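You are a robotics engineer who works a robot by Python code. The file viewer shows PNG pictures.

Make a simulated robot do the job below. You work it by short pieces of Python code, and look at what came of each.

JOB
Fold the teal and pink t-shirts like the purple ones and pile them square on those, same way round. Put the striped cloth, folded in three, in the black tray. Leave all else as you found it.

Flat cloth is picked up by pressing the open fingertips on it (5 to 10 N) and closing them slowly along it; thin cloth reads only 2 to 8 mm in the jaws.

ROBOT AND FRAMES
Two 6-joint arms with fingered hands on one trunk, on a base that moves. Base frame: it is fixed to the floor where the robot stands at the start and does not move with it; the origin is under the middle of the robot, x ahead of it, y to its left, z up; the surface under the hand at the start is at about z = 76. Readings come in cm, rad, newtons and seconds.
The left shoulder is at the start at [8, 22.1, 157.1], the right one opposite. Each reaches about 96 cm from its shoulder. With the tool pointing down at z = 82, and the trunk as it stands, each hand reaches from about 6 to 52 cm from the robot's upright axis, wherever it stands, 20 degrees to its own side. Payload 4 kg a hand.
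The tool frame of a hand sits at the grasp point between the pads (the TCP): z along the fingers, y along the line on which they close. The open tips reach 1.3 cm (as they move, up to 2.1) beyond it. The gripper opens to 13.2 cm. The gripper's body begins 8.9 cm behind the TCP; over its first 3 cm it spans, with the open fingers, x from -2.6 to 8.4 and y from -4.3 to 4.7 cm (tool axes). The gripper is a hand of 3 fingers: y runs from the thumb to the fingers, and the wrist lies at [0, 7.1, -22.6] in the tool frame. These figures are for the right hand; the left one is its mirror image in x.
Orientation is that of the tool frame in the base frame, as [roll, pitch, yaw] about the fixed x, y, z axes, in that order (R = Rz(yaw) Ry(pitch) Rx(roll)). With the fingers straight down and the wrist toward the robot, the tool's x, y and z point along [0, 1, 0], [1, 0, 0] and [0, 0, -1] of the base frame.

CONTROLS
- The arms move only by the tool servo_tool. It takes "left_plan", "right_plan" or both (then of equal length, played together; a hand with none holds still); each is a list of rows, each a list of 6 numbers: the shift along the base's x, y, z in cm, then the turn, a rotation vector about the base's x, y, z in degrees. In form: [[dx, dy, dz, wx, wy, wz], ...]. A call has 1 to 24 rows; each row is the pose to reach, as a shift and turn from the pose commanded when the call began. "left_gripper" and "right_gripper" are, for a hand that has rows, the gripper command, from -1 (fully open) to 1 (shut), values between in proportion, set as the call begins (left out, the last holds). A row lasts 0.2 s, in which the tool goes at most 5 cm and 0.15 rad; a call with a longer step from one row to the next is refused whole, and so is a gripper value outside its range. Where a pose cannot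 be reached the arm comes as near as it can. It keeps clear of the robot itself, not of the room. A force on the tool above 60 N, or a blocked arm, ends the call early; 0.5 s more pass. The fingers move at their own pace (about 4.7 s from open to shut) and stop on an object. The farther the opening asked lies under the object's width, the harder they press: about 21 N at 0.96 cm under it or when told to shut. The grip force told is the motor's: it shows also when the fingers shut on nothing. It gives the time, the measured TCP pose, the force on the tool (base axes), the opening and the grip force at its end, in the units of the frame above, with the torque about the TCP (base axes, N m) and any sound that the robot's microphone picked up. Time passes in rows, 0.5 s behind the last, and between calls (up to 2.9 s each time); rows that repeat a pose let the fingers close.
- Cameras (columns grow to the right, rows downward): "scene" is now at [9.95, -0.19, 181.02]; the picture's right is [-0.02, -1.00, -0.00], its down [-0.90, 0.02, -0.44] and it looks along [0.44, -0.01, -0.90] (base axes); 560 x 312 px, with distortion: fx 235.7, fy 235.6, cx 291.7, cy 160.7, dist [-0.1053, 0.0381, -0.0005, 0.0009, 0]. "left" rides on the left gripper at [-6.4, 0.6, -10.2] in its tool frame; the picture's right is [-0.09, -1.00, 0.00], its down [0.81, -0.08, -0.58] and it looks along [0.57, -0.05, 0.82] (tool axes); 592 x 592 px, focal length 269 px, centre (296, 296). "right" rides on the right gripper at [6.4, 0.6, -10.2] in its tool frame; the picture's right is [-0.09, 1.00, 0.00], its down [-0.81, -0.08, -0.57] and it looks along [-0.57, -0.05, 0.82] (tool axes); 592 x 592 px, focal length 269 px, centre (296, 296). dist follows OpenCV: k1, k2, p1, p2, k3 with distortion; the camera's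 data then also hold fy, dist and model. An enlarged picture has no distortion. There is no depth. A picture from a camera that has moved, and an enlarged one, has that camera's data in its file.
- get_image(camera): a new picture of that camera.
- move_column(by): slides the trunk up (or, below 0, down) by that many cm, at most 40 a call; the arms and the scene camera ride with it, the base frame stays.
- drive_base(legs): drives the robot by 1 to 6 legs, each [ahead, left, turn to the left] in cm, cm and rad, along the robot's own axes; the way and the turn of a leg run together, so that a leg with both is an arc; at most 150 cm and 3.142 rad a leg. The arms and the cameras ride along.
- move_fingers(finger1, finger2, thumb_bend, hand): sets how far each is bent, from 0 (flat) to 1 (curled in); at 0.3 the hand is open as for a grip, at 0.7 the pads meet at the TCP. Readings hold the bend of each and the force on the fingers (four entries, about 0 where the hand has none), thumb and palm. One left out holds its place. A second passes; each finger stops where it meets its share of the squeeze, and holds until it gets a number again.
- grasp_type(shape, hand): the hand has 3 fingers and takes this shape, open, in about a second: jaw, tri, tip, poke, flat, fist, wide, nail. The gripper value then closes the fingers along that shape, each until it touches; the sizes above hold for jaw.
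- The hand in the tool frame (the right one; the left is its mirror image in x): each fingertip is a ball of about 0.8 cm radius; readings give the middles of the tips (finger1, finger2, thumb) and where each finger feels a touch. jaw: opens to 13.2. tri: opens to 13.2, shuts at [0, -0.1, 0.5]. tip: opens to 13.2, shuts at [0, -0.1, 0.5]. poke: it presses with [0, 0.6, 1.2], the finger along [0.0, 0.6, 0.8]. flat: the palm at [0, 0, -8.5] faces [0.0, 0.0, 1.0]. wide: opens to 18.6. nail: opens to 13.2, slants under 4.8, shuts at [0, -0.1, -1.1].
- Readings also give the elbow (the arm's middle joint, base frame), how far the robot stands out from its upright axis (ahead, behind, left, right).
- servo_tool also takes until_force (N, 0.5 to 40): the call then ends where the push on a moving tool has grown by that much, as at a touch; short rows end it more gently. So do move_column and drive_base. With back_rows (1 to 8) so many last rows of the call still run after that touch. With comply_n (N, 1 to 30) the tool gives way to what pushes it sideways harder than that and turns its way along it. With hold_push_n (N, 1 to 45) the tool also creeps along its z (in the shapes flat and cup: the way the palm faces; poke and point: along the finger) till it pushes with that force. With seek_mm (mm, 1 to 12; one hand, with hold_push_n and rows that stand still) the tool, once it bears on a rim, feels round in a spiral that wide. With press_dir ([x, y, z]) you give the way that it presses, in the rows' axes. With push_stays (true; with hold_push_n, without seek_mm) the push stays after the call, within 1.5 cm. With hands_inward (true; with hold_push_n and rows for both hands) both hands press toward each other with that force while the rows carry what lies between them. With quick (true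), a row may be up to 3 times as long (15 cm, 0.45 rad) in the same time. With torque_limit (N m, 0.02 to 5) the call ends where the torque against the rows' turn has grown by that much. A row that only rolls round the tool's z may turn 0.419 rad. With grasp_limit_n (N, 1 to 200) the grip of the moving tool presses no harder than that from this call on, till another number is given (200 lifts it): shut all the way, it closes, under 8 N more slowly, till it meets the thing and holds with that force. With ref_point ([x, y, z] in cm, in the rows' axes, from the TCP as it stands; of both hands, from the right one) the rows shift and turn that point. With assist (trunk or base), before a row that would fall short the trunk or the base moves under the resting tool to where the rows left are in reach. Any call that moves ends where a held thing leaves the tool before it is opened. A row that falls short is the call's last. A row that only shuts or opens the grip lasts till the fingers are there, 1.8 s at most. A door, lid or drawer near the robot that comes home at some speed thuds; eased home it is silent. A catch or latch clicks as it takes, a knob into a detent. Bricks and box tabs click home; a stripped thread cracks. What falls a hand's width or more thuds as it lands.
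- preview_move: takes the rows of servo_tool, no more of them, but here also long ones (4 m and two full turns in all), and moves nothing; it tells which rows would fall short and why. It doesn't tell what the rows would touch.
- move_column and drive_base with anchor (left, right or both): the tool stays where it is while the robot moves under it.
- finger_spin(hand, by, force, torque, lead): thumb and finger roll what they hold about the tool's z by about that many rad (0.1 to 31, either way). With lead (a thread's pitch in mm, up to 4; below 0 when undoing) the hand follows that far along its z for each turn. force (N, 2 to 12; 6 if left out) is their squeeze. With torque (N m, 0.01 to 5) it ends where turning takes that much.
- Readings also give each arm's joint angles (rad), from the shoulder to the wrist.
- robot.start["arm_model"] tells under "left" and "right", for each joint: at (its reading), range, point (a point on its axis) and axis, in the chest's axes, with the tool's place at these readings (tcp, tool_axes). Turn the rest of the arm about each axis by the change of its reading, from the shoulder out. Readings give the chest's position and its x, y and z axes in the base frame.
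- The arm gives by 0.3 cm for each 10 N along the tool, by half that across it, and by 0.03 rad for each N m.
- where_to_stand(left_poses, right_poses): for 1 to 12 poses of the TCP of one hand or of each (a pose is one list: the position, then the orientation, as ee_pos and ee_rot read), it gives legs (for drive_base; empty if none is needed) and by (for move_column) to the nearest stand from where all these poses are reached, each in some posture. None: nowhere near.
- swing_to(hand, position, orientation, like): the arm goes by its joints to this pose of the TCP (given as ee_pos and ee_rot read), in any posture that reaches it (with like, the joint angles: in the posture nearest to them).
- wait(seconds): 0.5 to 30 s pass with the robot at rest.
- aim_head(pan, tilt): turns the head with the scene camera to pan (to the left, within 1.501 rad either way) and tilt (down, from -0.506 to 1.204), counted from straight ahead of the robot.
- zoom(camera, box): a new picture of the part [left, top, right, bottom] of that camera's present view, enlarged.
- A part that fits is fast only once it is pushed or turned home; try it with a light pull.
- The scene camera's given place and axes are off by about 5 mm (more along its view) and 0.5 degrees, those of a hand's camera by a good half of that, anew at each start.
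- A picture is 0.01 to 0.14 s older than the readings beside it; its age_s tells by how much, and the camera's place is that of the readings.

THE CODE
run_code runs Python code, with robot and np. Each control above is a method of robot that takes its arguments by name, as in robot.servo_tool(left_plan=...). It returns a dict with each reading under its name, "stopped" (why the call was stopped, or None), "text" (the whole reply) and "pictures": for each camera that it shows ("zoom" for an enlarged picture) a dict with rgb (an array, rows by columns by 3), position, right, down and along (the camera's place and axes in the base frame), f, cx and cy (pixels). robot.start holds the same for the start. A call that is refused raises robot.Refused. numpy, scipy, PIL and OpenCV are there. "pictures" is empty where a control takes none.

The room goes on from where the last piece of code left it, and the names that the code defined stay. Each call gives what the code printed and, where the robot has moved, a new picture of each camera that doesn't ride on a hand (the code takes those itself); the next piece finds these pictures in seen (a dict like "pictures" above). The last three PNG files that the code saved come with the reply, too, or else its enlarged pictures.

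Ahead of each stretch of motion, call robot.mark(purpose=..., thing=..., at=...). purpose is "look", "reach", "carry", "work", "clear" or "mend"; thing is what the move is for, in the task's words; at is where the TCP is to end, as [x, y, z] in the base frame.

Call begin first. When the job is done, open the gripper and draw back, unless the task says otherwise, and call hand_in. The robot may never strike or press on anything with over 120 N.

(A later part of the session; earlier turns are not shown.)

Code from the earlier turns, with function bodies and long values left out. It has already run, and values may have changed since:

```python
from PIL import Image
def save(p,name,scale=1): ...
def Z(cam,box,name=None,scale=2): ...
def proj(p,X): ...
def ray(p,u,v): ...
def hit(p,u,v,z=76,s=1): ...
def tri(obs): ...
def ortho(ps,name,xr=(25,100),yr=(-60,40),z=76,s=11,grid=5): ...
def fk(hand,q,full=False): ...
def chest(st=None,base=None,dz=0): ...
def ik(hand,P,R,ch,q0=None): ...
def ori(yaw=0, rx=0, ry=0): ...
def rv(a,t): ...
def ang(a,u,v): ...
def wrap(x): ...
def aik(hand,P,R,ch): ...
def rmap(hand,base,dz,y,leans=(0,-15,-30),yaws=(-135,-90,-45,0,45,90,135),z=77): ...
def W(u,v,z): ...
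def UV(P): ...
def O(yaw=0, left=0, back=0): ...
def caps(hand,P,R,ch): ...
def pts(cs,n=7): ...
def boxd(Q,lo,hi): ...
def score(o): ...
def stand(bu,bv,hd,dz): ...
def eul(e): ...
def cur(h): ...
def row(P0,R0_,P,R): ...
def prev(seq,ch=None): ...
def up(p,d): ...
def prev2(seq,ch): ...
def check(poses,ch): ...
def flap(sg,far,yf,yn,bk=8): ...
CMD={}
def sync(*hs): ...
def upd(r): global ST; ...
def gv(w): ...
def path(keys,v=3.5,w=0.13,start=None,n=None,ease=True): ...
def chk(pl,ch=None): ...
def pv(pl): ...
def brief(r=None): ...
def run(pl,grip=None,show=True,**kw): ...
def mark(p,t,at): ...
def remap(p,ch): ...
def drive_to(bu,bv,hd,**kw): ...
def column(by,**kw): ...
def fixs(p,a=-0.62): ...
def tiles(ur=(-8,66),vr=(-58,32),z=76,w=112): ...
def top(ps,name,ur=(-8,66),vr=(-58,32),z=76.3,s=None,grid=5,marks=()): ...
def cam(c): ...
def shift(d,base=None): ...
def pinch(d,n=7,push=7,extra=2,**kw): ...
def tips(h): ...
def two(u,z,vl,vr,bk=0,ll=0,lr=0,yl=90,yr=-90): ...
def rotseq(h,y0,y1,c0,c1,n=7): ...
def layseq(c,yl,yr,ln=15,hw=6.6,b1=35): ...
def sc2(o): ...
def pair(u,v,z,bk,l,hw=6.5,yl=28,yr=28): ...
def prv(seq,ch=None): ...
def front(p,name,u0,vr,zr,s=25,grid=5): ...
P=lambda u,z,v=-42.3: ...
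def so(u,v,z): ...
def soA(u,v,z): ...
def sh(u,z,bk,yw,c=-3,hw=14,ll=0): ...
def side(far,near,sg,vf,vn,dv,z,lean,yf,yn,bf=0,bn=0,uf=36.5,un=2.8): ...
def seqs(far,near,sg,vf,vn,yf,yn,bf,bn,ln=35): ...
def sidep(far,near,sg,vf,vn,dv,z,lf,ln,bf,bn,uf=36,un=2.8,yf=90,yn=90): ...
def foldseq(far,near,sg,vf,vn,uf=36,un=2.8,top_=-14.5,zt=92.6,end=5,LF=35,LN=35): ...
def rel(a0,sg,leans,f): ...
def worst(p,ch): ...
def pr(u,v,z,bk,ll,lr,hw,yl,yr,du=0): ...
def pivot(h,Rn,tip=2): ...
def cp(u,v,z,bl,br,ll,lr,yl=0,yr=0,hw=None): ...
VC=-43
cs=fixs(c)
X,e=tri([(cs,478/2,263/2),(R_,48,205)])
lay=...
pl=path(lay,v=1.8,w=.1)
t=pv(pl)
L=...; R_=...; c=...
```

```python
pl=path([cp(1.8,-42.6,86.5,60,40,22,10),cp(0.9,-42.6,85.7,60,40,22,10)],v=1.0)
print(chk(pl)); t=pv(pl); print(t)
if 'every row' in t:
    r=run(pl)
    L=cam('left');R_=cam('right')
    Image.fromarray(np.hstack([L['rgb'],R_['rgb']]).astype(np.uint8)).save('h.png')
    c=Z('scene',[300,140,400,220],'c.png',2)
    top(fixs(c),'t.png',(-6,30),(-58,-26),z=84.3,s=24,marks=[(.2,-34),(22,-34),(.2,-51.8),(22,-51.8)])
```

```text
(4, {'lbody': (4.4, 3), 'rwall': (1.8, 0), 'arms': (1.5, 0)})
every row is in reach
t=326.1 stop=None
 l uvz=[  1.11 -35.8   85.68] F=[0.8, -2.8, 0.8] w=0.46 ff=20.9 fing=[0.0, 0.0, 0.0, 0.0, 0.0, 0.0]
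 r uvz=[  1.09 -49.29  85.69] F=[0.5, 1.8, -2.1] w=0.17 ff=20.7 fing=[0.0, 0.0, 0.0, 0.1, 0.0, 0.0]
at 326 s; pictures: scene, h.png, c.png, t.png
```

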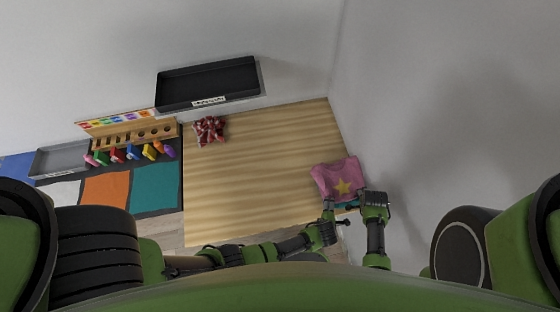

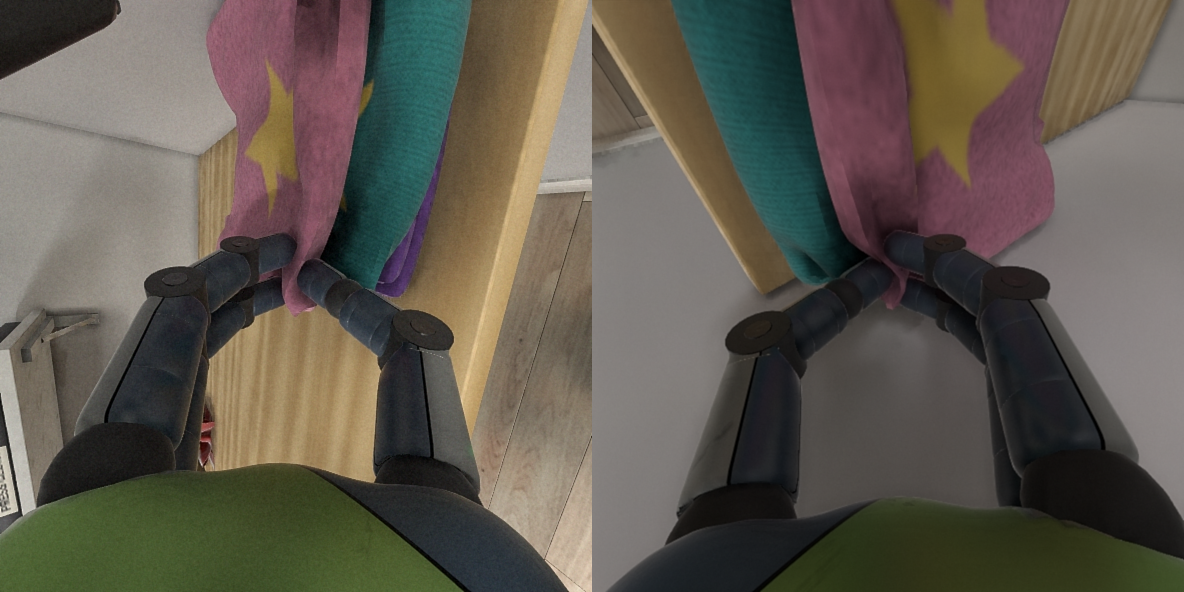

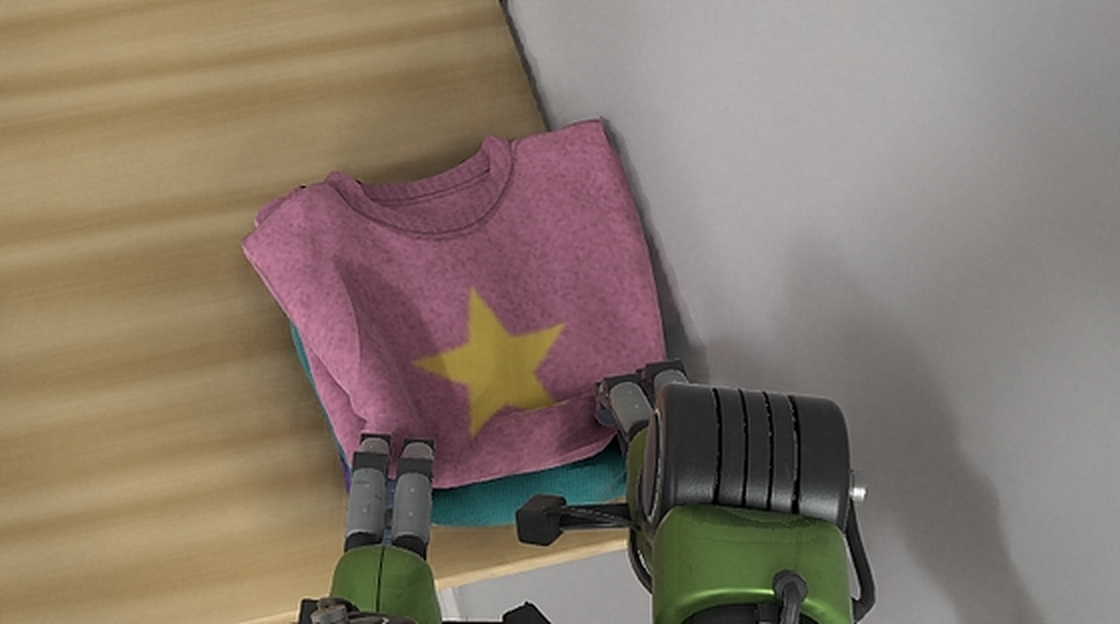

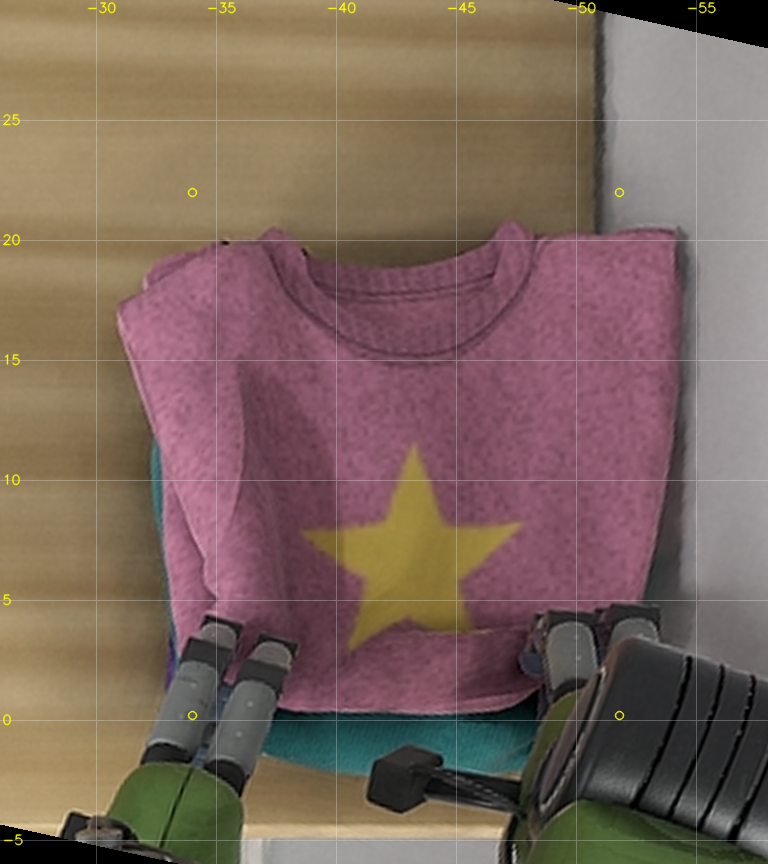

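```python
a0=dict(CMD)
def along(a,d): return {h:(a[h][0]+a[h][1]@np.array(d,float),a[h][1]) for h in a}
openrows=[along(a0,(0,1.3*f,0)) for f in (.15,.4,.65,.85,1)]
o1=openrows[-1]
k0=shift({h:(-2.6,0.2,0.7) for h in o1},o1)
k1={'left':(W(-1,-32,92),O(5,20,48)),'right':(W(-1,-47.5,92.5),O(0,10,32))}
pl=path([k0,k1],v=2.2,start=o1)
print(chk(openrows+pl)); t=pv(openrows[-1:]+pl); print(t)
if 'every row' in t:
    mark('clear','pink t-shirt',k1['right'][0])
    r=run(openrows,grip={'left':3,'right':3},show=False)
    r=run(pl)
    L=cam('left');R_=cam('right')
    Image.fromarray(np.hstack([L['rgb'],R_['rgb']]).astype(np.uint8)).save('h.png')
    c=Z('scene',[300,140,400,220],'c.png',2)
    top(fixs(c),'t.png',(-6,30),(-58,-26),z=84.3,s=24,marks=[(.2,-34),(22,-34),(.2,-51.8),(22,-51.8)])
```

```text
(11, {'lbody': (3.8, 6), 'rwall': (1.8, 0), 'arms': (1.5, 0)})
every row is in reach
t=329.4 stop=None
 l uvz=[ -0.87 -31.94  91.98] F=[-0.1, -2.7, -0.2] w=3.09 ff=0.1 fing=[0.0, 0.0, 0.1, 0.1, 0.0, 0.0]
 r uvz=[ -0.85 -47.41  92.48] F=[0.0, 1.2, -1.7] w=3.00 ff=0.0 fing=[0.1, 0.1, 0.1, 0.0, 0.1, 0.1]
at 329 s; pictures: scene, h.png, c.png, t.png
```

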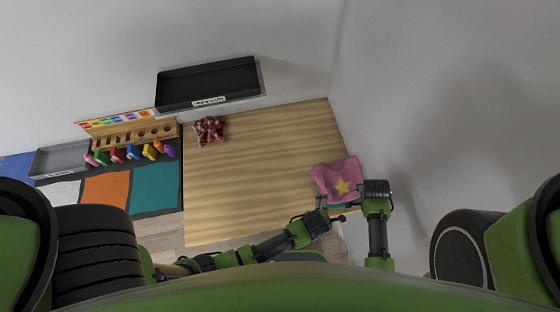

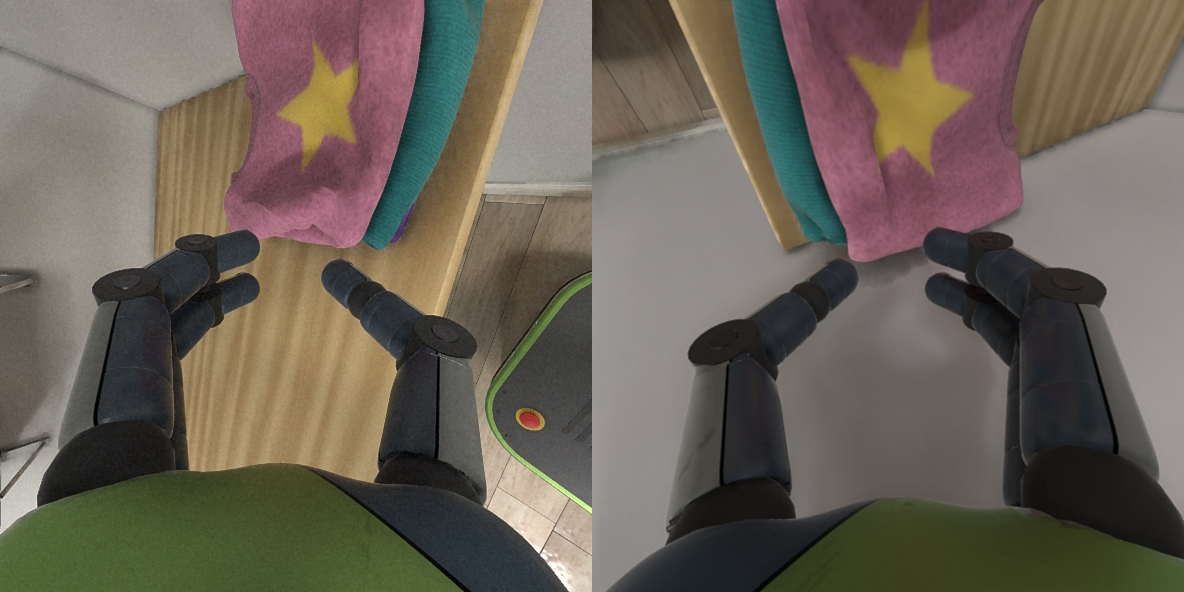

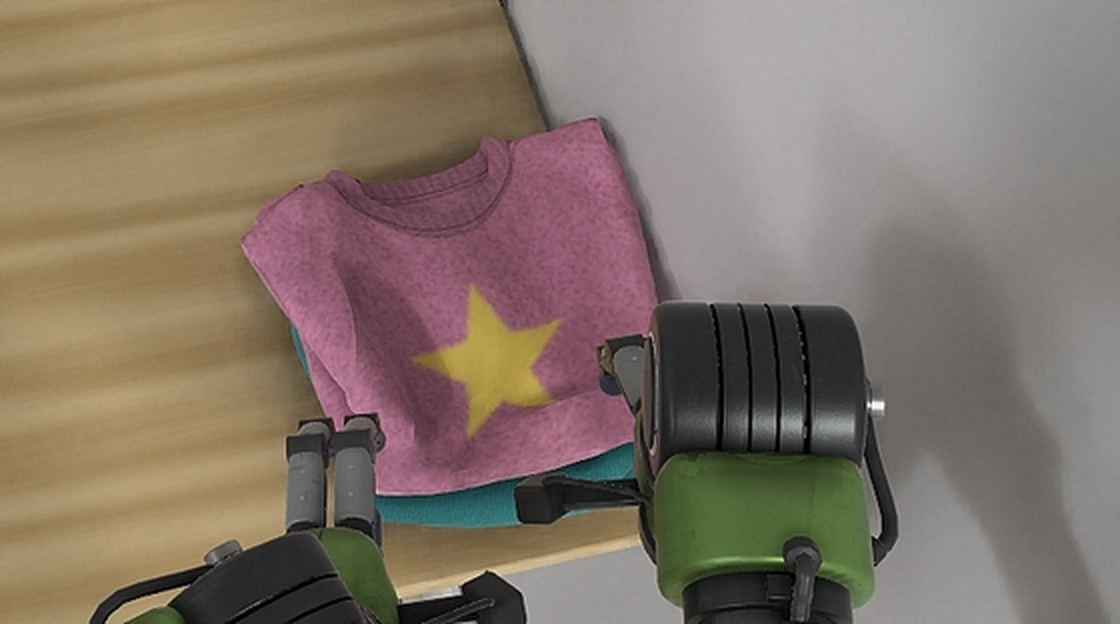

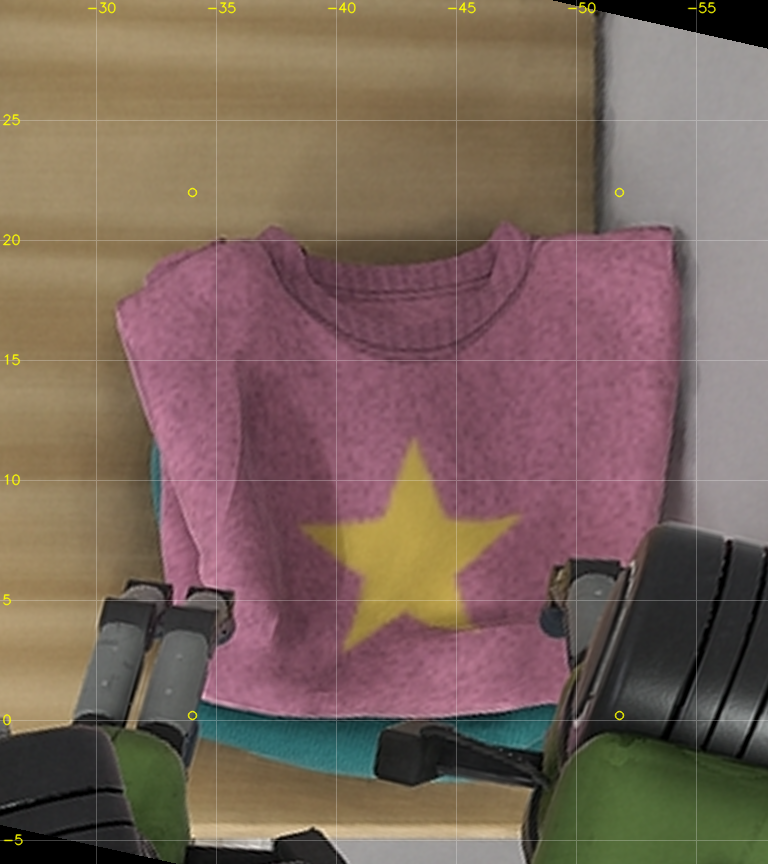

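```python
a=Z('left',[190,0,490,300],'a.png',1.5)
b=Z('right',[160,0,460,300],'b.png',1.5)
cs=fixs(c)
pts_={'Rsh':[(cs,597/2,118/2),(R_,430,205)],'Rcollar':[(cs,494/2,138/2),(R_,425,135)],
'startop':[(cs,472/2,283/2),(R_,380,97),(L,275,113)],'starL':[(cs,410/2,360/2),(R_,335,3),(L,303,172)],'starR':[(cs,563/2,319/2),(R_,343,177),(L,315,38)],'starBL':[(cs,469/2,438/2),(R_,253,54),(L,357,144)],'Lsh':[(cs,241/2,238/2),(L,240,230)],'Lcollar':[(cs,335/2,170/2),(L,234,172)]}
for k,o in pts_.items():
    X,e=tri(o); print(k,UV(X),e)
```

```text
Rsh [ 20.18 -53.78  84.96] [0.05, 0.05]
Rcollar [ 21.9  -48.39  81.29] [0.11, 0.11]
startop [ 11.68 -43.27  84.45] [0.01, 0.05, 0.04]
starL [  8.21 -38.69  83.64] [0.07, 0.09, 0.12]
starR [  8.44 -47.72  84.44] [0.02, 0.13, 0.12]
starBL [  2.67 -40.19  84.58] [0.12, 0.12, 0.03]
Lsh [ 18.89 -32.15  81.43] [0.76, 0.76]
Lcollar [ 21.94 -38.85  81.32] [0.61, 0.61]
at 329 s; pictures: a.png, b.png
```

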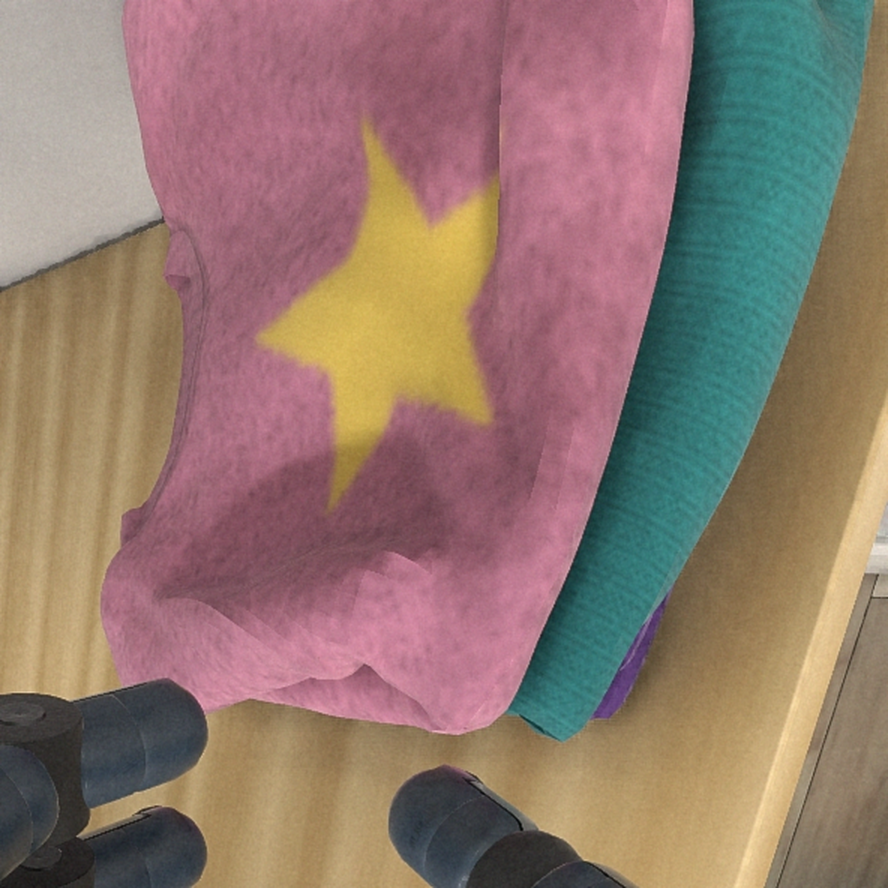

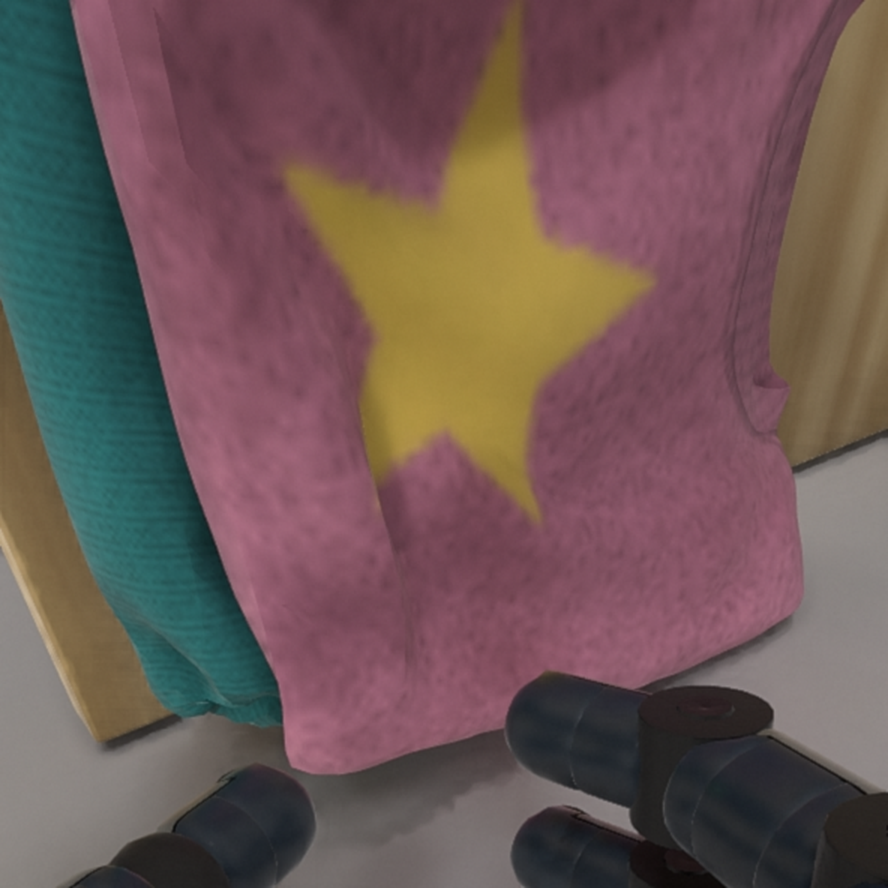

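```python
kL={'left':(W(15.5,-24.5,85),O(85,50,5))}
pl=path([{'left':(W(6,-26,91),O(40,32,28))},kL],v=3,w=.14)
print(chk(pl)); t=pv(pl); print(t)
if 'every row' in t:
    mark('reach','pink t-shirt',kL['left'][0])
    r=run(pl)
    L2=cam('left'); save(L2,'h.png',1.6)
    c2=Z('scene',[300,140,400,220],'c.png',2)
```

```text
(16, {'lj': (-0.1, 15, 3), 'rwall': (3.6, 0), 'arms': (2.1, 0)})
left hand would fall short: row 16 (row 16: the arm is stretched; short by 0.5 cm and 0.052 rad; the last pose is in reach with the trunk moved by -10.0 cm; with assist the robot looks for a place from which the rows are in reach)
at 329 s; pictures: scene
```

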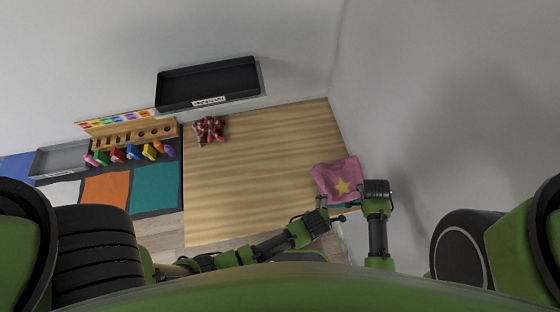

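```python
tk=lambda u,v,z,l,b=5,y=-90:{'right':(W(u,v,z),O(y,l,b))}
sqT=[tk(16.5,-36,92,5),tk(16.5,-36,85,5),tk(16.5,-42,90,8,10),tk(16.5,-38,88.5,25,10),tk(16.5,-34,85.5,35,10)]
for dz in(0,-4,-8):
    print(dz,[worst(p,chest(dz=dz)) for p in sqT])
print(prv(sqT))
for kL in ({'left':(W(9,-16,88),O(70,45,12))},{'left':(W(12,-12,88),O(70,45,15))},{'left':(W(12,-15,89),O(45,45,15))}):
    print([worst({**kL,**p},chest()) for p in sqT],prv([kL]))
```

```text
0 [(7.1, 'rwall'), (7.1, 'rwall'), (2.3, 'rwall'), (11.5, 'rwall'), (11.5, 'rwall')]
-4 [(7.1, 'rwall'), (7.1, 'rwall'), (2.3, 'rwall'), (11.5, 'rwall'), (11.4, 'rbody')]
-8 [(7.1, 'rwall'), (7.1, 'rwall'), (2.3, 'rwall'), (11.5, 'rwall'), (11.0, 'rbody')]
every row is in reach
[(7.1, 'rwall'), (7.1, 'rwall'), (2.3, 'rwall'), (10.3, 'lbody'), (8.2, 'arms')] every row is in reach
[(7.1, 'rwall'), (7.1, 'rwall'), (2.3, 'rwall'), (9.6, 'lj'), (9.6, 'lj')] every row is in reach
[(7.1, 'rwall'), (7.1, 'rwall'), (2.3, 'rwall'), (8.7, 'lj'), (7.7, 'arms')] every row is in reach
at 329 s; pictures: scene
```

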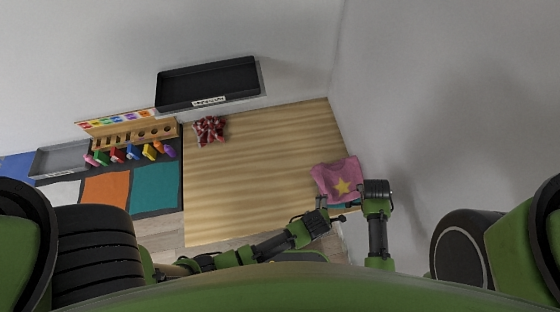

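```python
pl=path([{'left':(W(4,-23,91),O(25,30,35)),'right':(W(5,-42,94),O(-35,10,24))},{'left':(W(11,-16,87),O(60,48,15)),**tk(16.5,-36,92,5)}],v=3,w=.14)
print(chk(pl)); t=pv(pl); print(t)
if 'every row' in t:
    mark('reach','pink t-shirt',W(16.5,-36,85))
    r=run(pl,grip={'right':4})
    L2=cam('left');R2=cam('right')
    Image.fromarray(np.hstack([L2['rgb'],R2['rgb']]).astype(np.uint8)).save('h.png')
    c2=Z('scene',[300,140,400,220],'c.png',2)
```

```text
(13, {'rj': (0.2, 4, 5), 'rwall': (4.3, 0), 'arms': (2.7, 0)})
every row is in reach
t=333.5 stop=None
 l uvz=[ 11.17 -15.88  86.95] F=[-1.8, -0.8, 1.5] w=3.09 ff=0.1 fing=[0.1, 0.0, 0.0, 0.0, 0.1, 0.0]
 r uvz=[ 16.71 -35.99  91.93] F=[0.5, 0.0, -0.6] w=3.99 ff=0.1 fing=[0.0, 0.1, 0.0, 0.0, 0.0, 0.1]
at 334 s; pictures: scene, h.png, c.png
```

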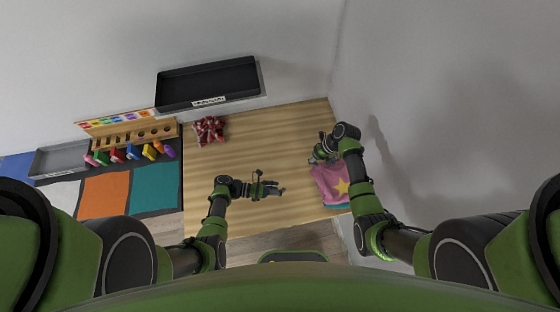

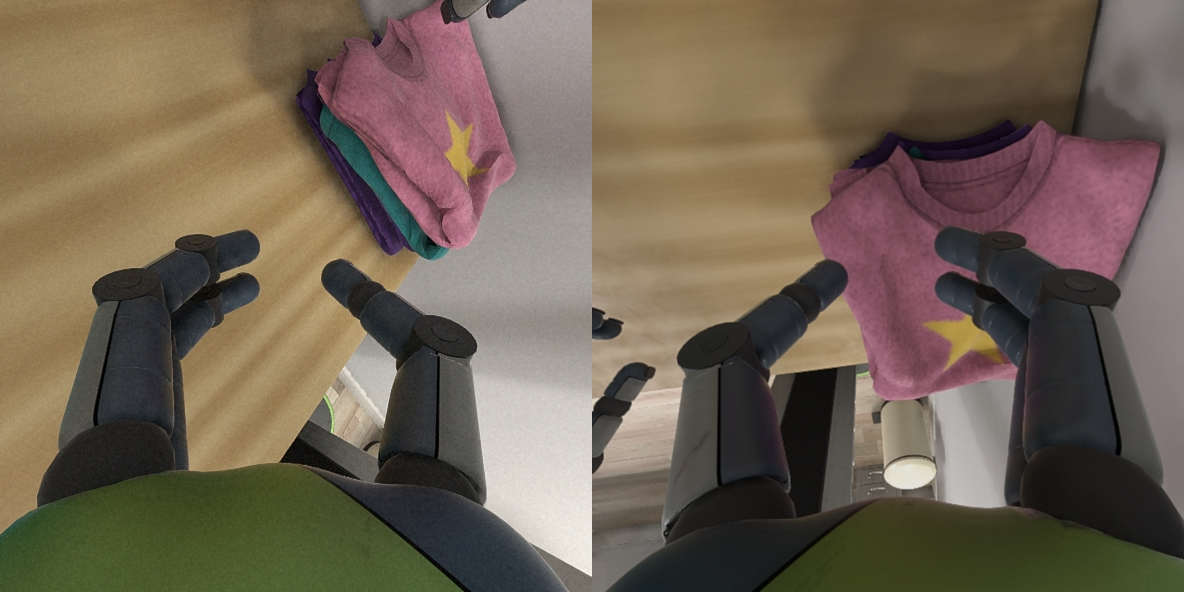

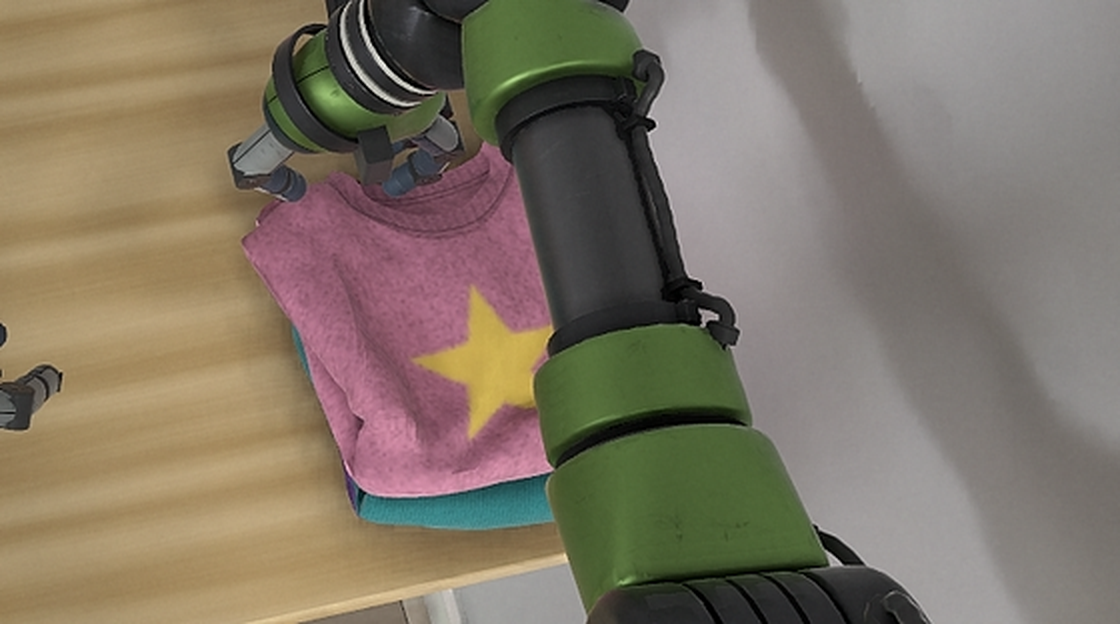

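```python
a2=Z('left',[270,0,540,270],'a.png',1.6)
b2=Z('right',[200,100,440,340],'b.png',1.6)
cs2=fixs(c2)
for k,o in {'Lsh':[(cs2,241/2,238/2),(R2,219,219),(L2,323,96)],'Lcollar':[(R2,307,147),(L2,345,41),(cs2,335/2,170/2)],'Rsh':[(R2,568,143),(R_,430,205)],'hemL':[(R2,243,174),(L2,316,80)]}.items():
    X,e=tri(o); print(k,UV(X),e)
```

```text
Lsh [ 18.16 -31.05  82.04] [0.36, 0.46, 0.37]
Lcollar [ 21.69 -38.13  81.18] [0.04, 0.31, 0.33]
Rsh [ 20.31 -53.9   84.86] [0.01, 0.01]
hemL [ 20.22 -33.24  80.15] [0.16, 0.16]
at 334 s; pictures: a.png, b.png
```

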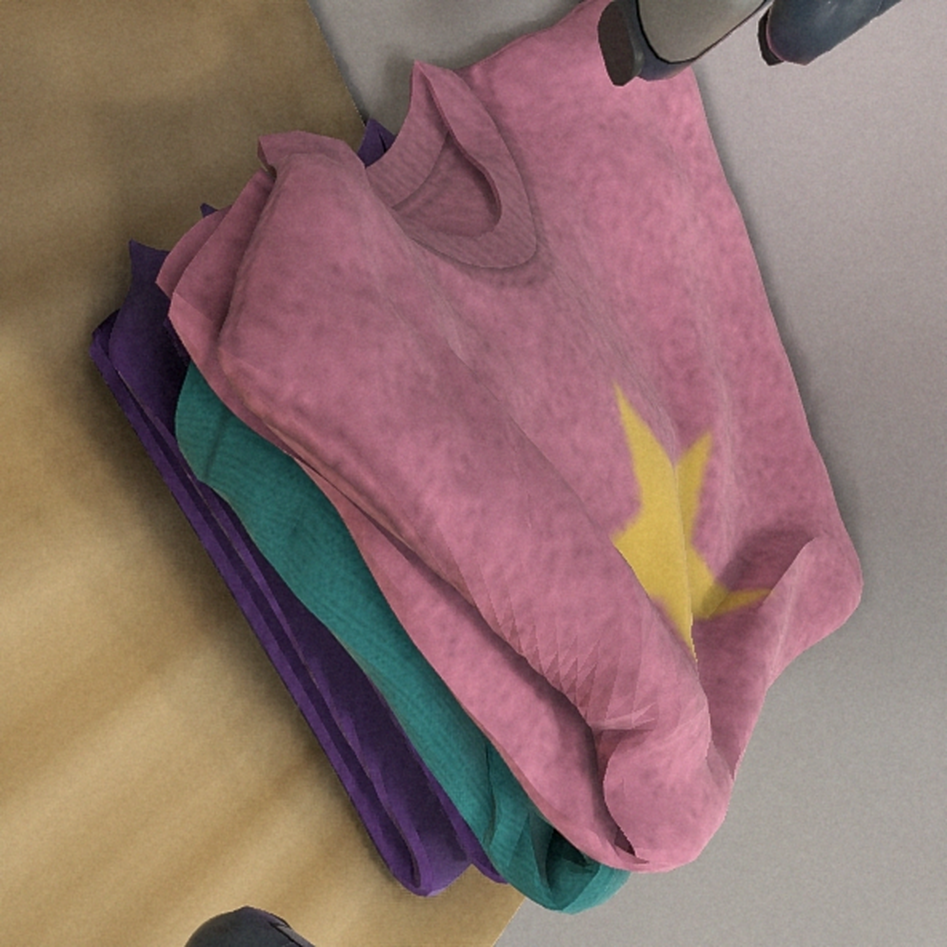

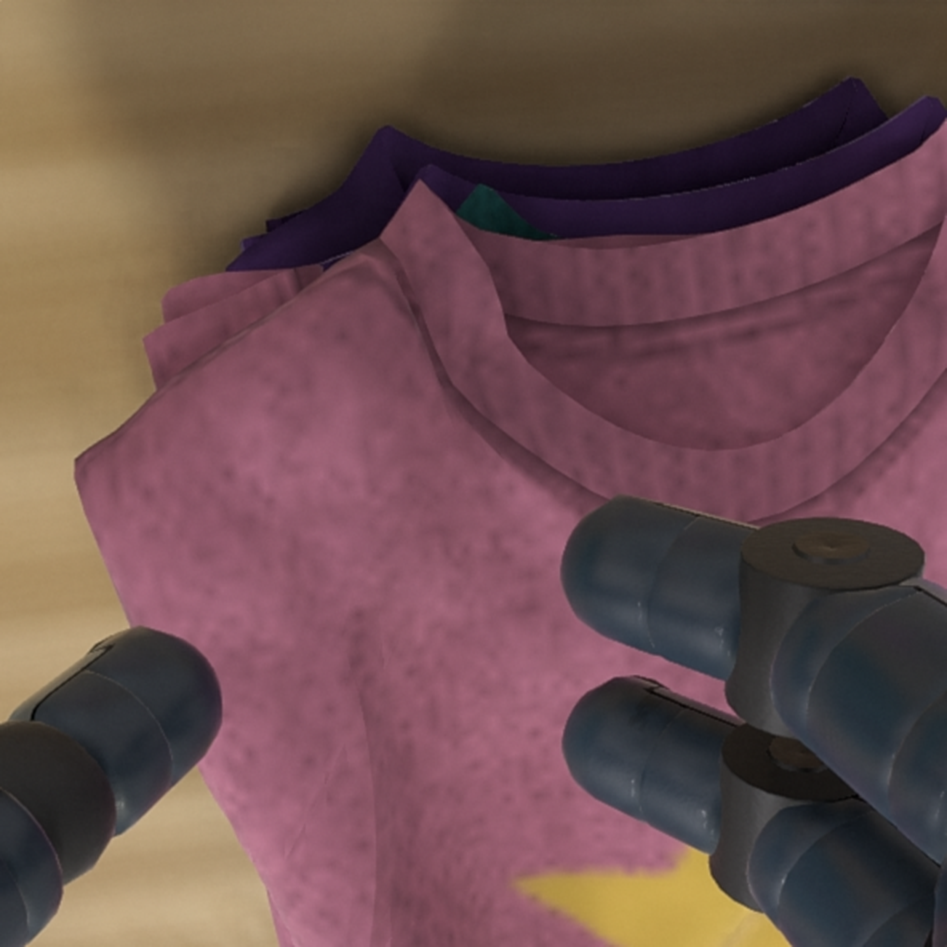

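```python
r=run(path([tk(16.5,-35.6,83.7,6,3)],v=2))
b2=Z('right',[150,120,450,420],'b.png',1.2)
a2=Z('left',[270,0,540,270],'a.png',1.4)
print(tips('right'))
```

```text
t=335.4 stop=None
 l uvz=[ 11.15 -15.87  86.97] F=[-1.9, -0.8, 1.4] w=3.09 ff=0.1 fing=[0.1, 0.0, 0.0, 0.0, 0.0, 0.0]
 r uvz=[ 16.67 -35.6   83.67] F=[0.3, 0.0, 0.4] w=3.99 ff=0.1 fing=[0.0, 0.0, 0.0, 0.1, 0.0, 0.0]
[array([ 17.8 , -38.37,  83.52]), array([ 15.41, -38.42,  83.43]), array([ 16.74, -32.77,  83.02])]
at 335 s; pictures: scene, b.png, a.png
```

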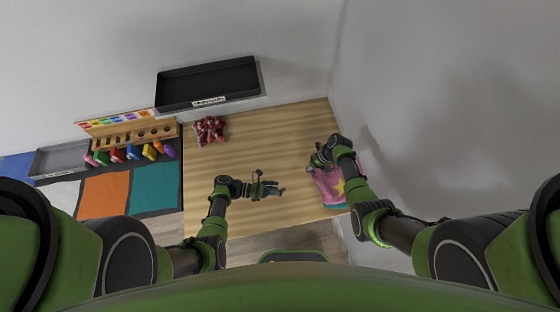

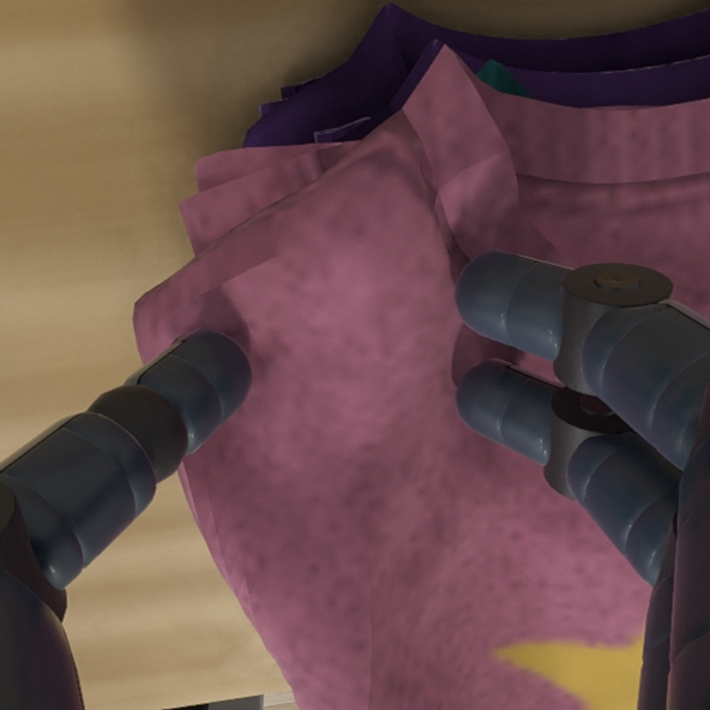

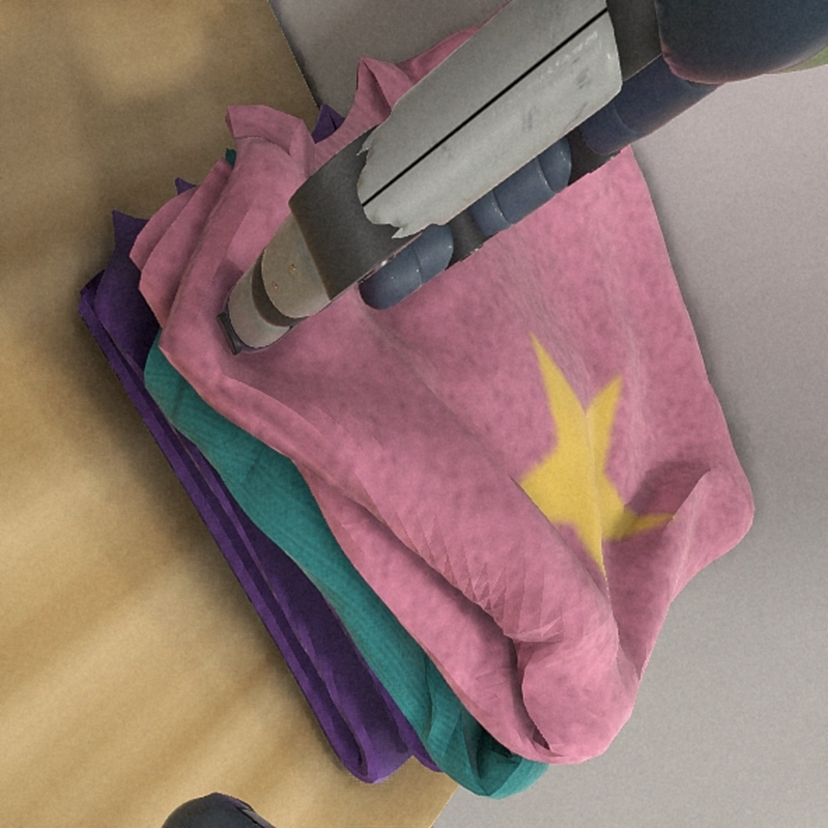

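```python
a0=dict(CMD)
rows=[shift({'right':(0,-1.3*min(1,(i+1)/8),-0.7*min(1,(i+1)/3))},a0) for i in range(10)]
r=run(rows,grip={'right':0})
b2=Z('right',[150,120,450,420],'b.png',1.2)
a2=Z('left',[270,0,540,270],'a.png',1.4)
```

```text
t=338.0 stop=None
 l uvz=[ 11.13 -15.9   86.91] F=[-1.9, -1.1, 1.6] w=3.09 ff=0.0 fing=[0.0, 0.0, 0.0, 0.1, 0.0, 0.1]
 r uvz=[ 16.76 -36.84  83.13] F=[0.8, 1.6, 3.9] w=0.65 ff=21.2 fing=[0.1, 0.0, 0.0, 0.0, 0.0, 0.0]
at 338 s; pictures: scene, b.png, a.png
```

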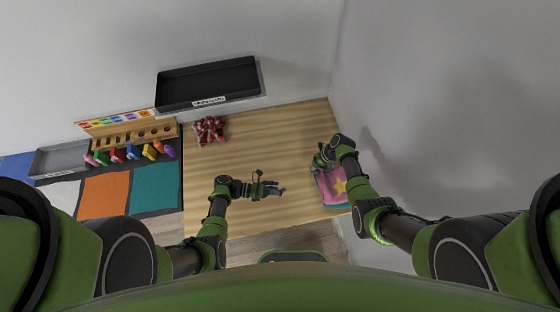

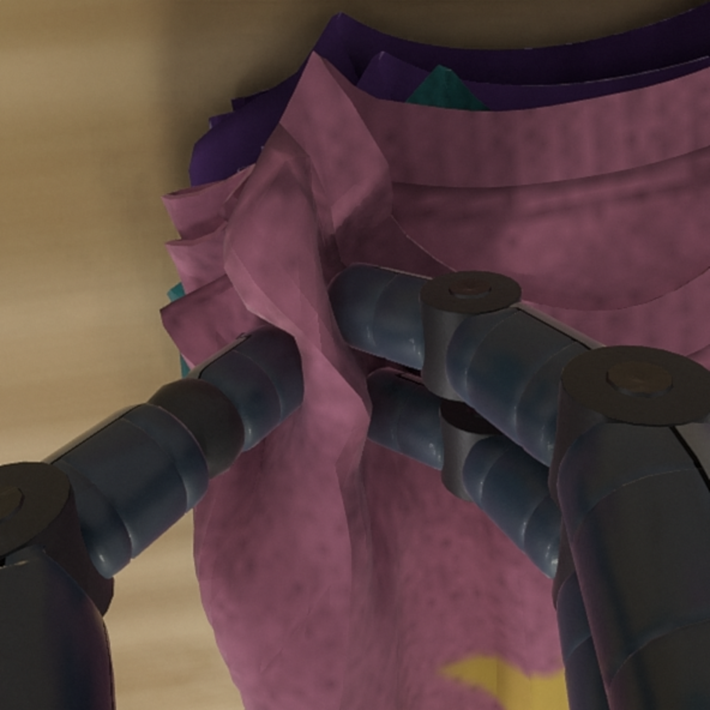

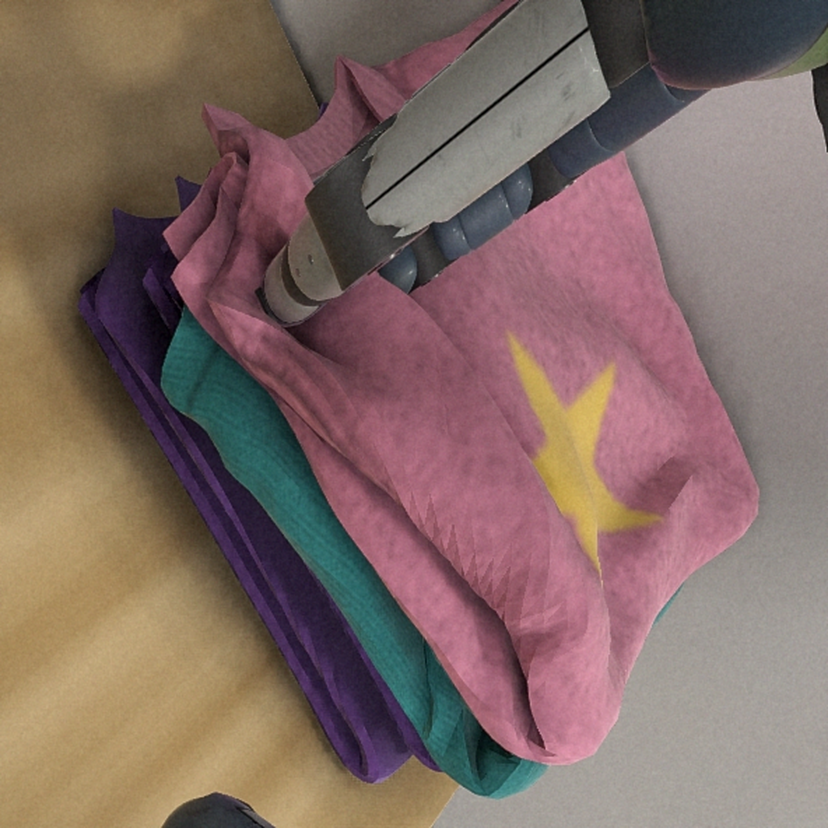

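```python
mark('work','pink t-shirt',W(16.5,-35.3,84.5))
r=run(path([tk(16.6,-37.8,86.3,18,5)],v=1.2,w=.09))
b2=Z('right',[150,120,450,420],'b.png',1.2)
a2=Z('left',[270,0,540,270],'a.png',1.4)
```

```text
t=339.3 stop=None
 l uvz=[ 11.17 -15.92  86.92] F=[-2.1, -1.1, 1.5] w=3.09 ff=0.1 fing=[0.1, 0.1, 0.0, 0.0, 0.1, 0.0]
 r uvz=[ 16.81 -37.79  86.23] F=[0.0, 0.8, -1.0] w=0.59 ff=21.2 fing=[0.1, 0.0, 0.0, 0.1, 0.0, 0.1]
at 339 s; pictures: scene, b.png, a.png
```

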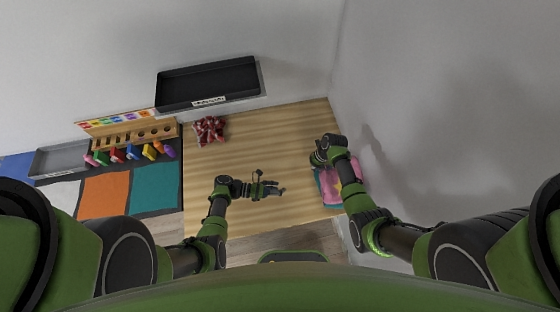

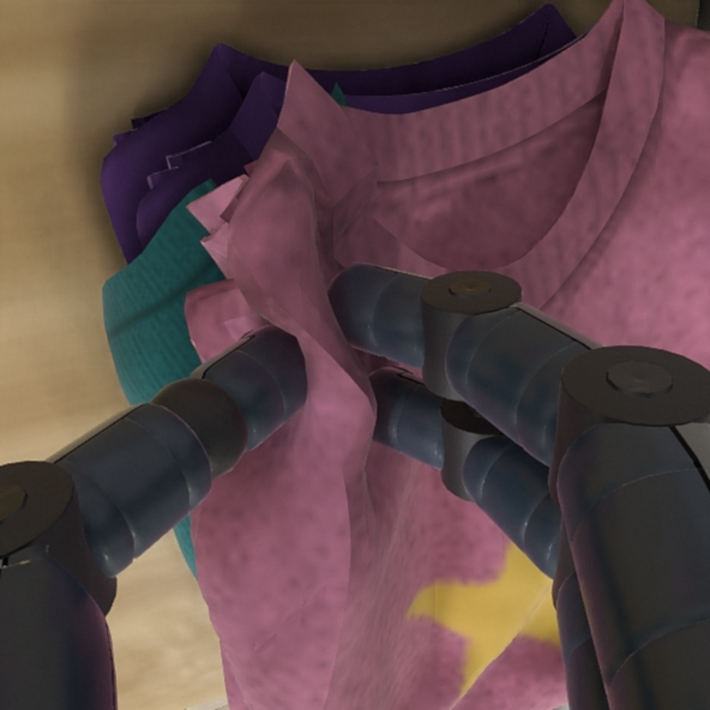

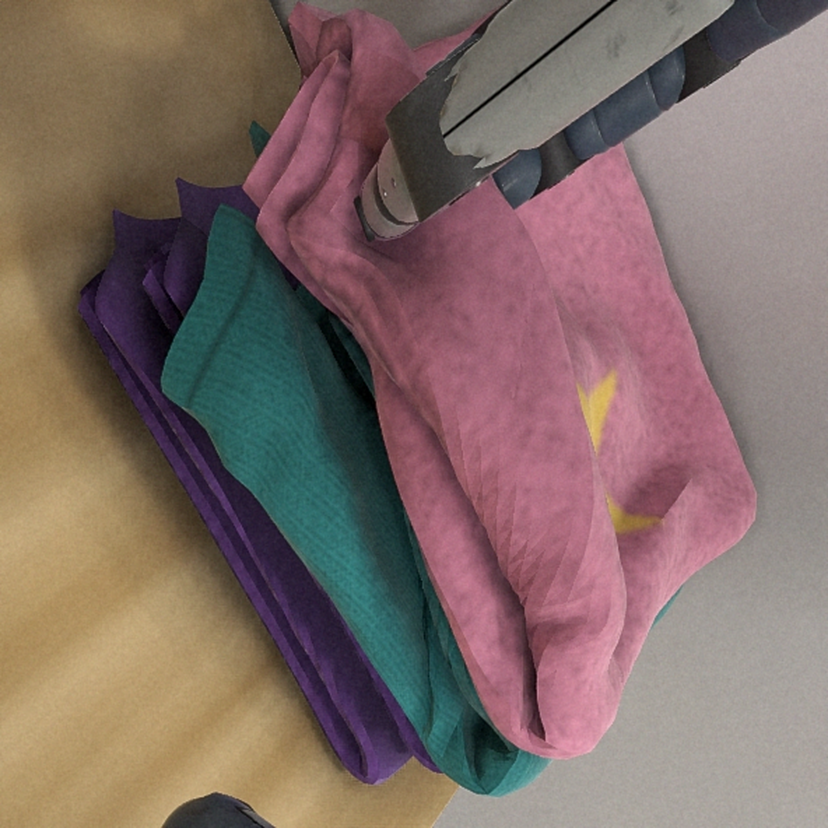

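```python
a2=Z('left',[310,20,430,140],'a.png',1.5)
b2=Z('right',[190,140,330,280],'b.png',1.3)
c2=Z('scene',[300,145,370,215],'c.png',2)
```

```text
at 339 s; pictures: a.png, b.png, c.png
```

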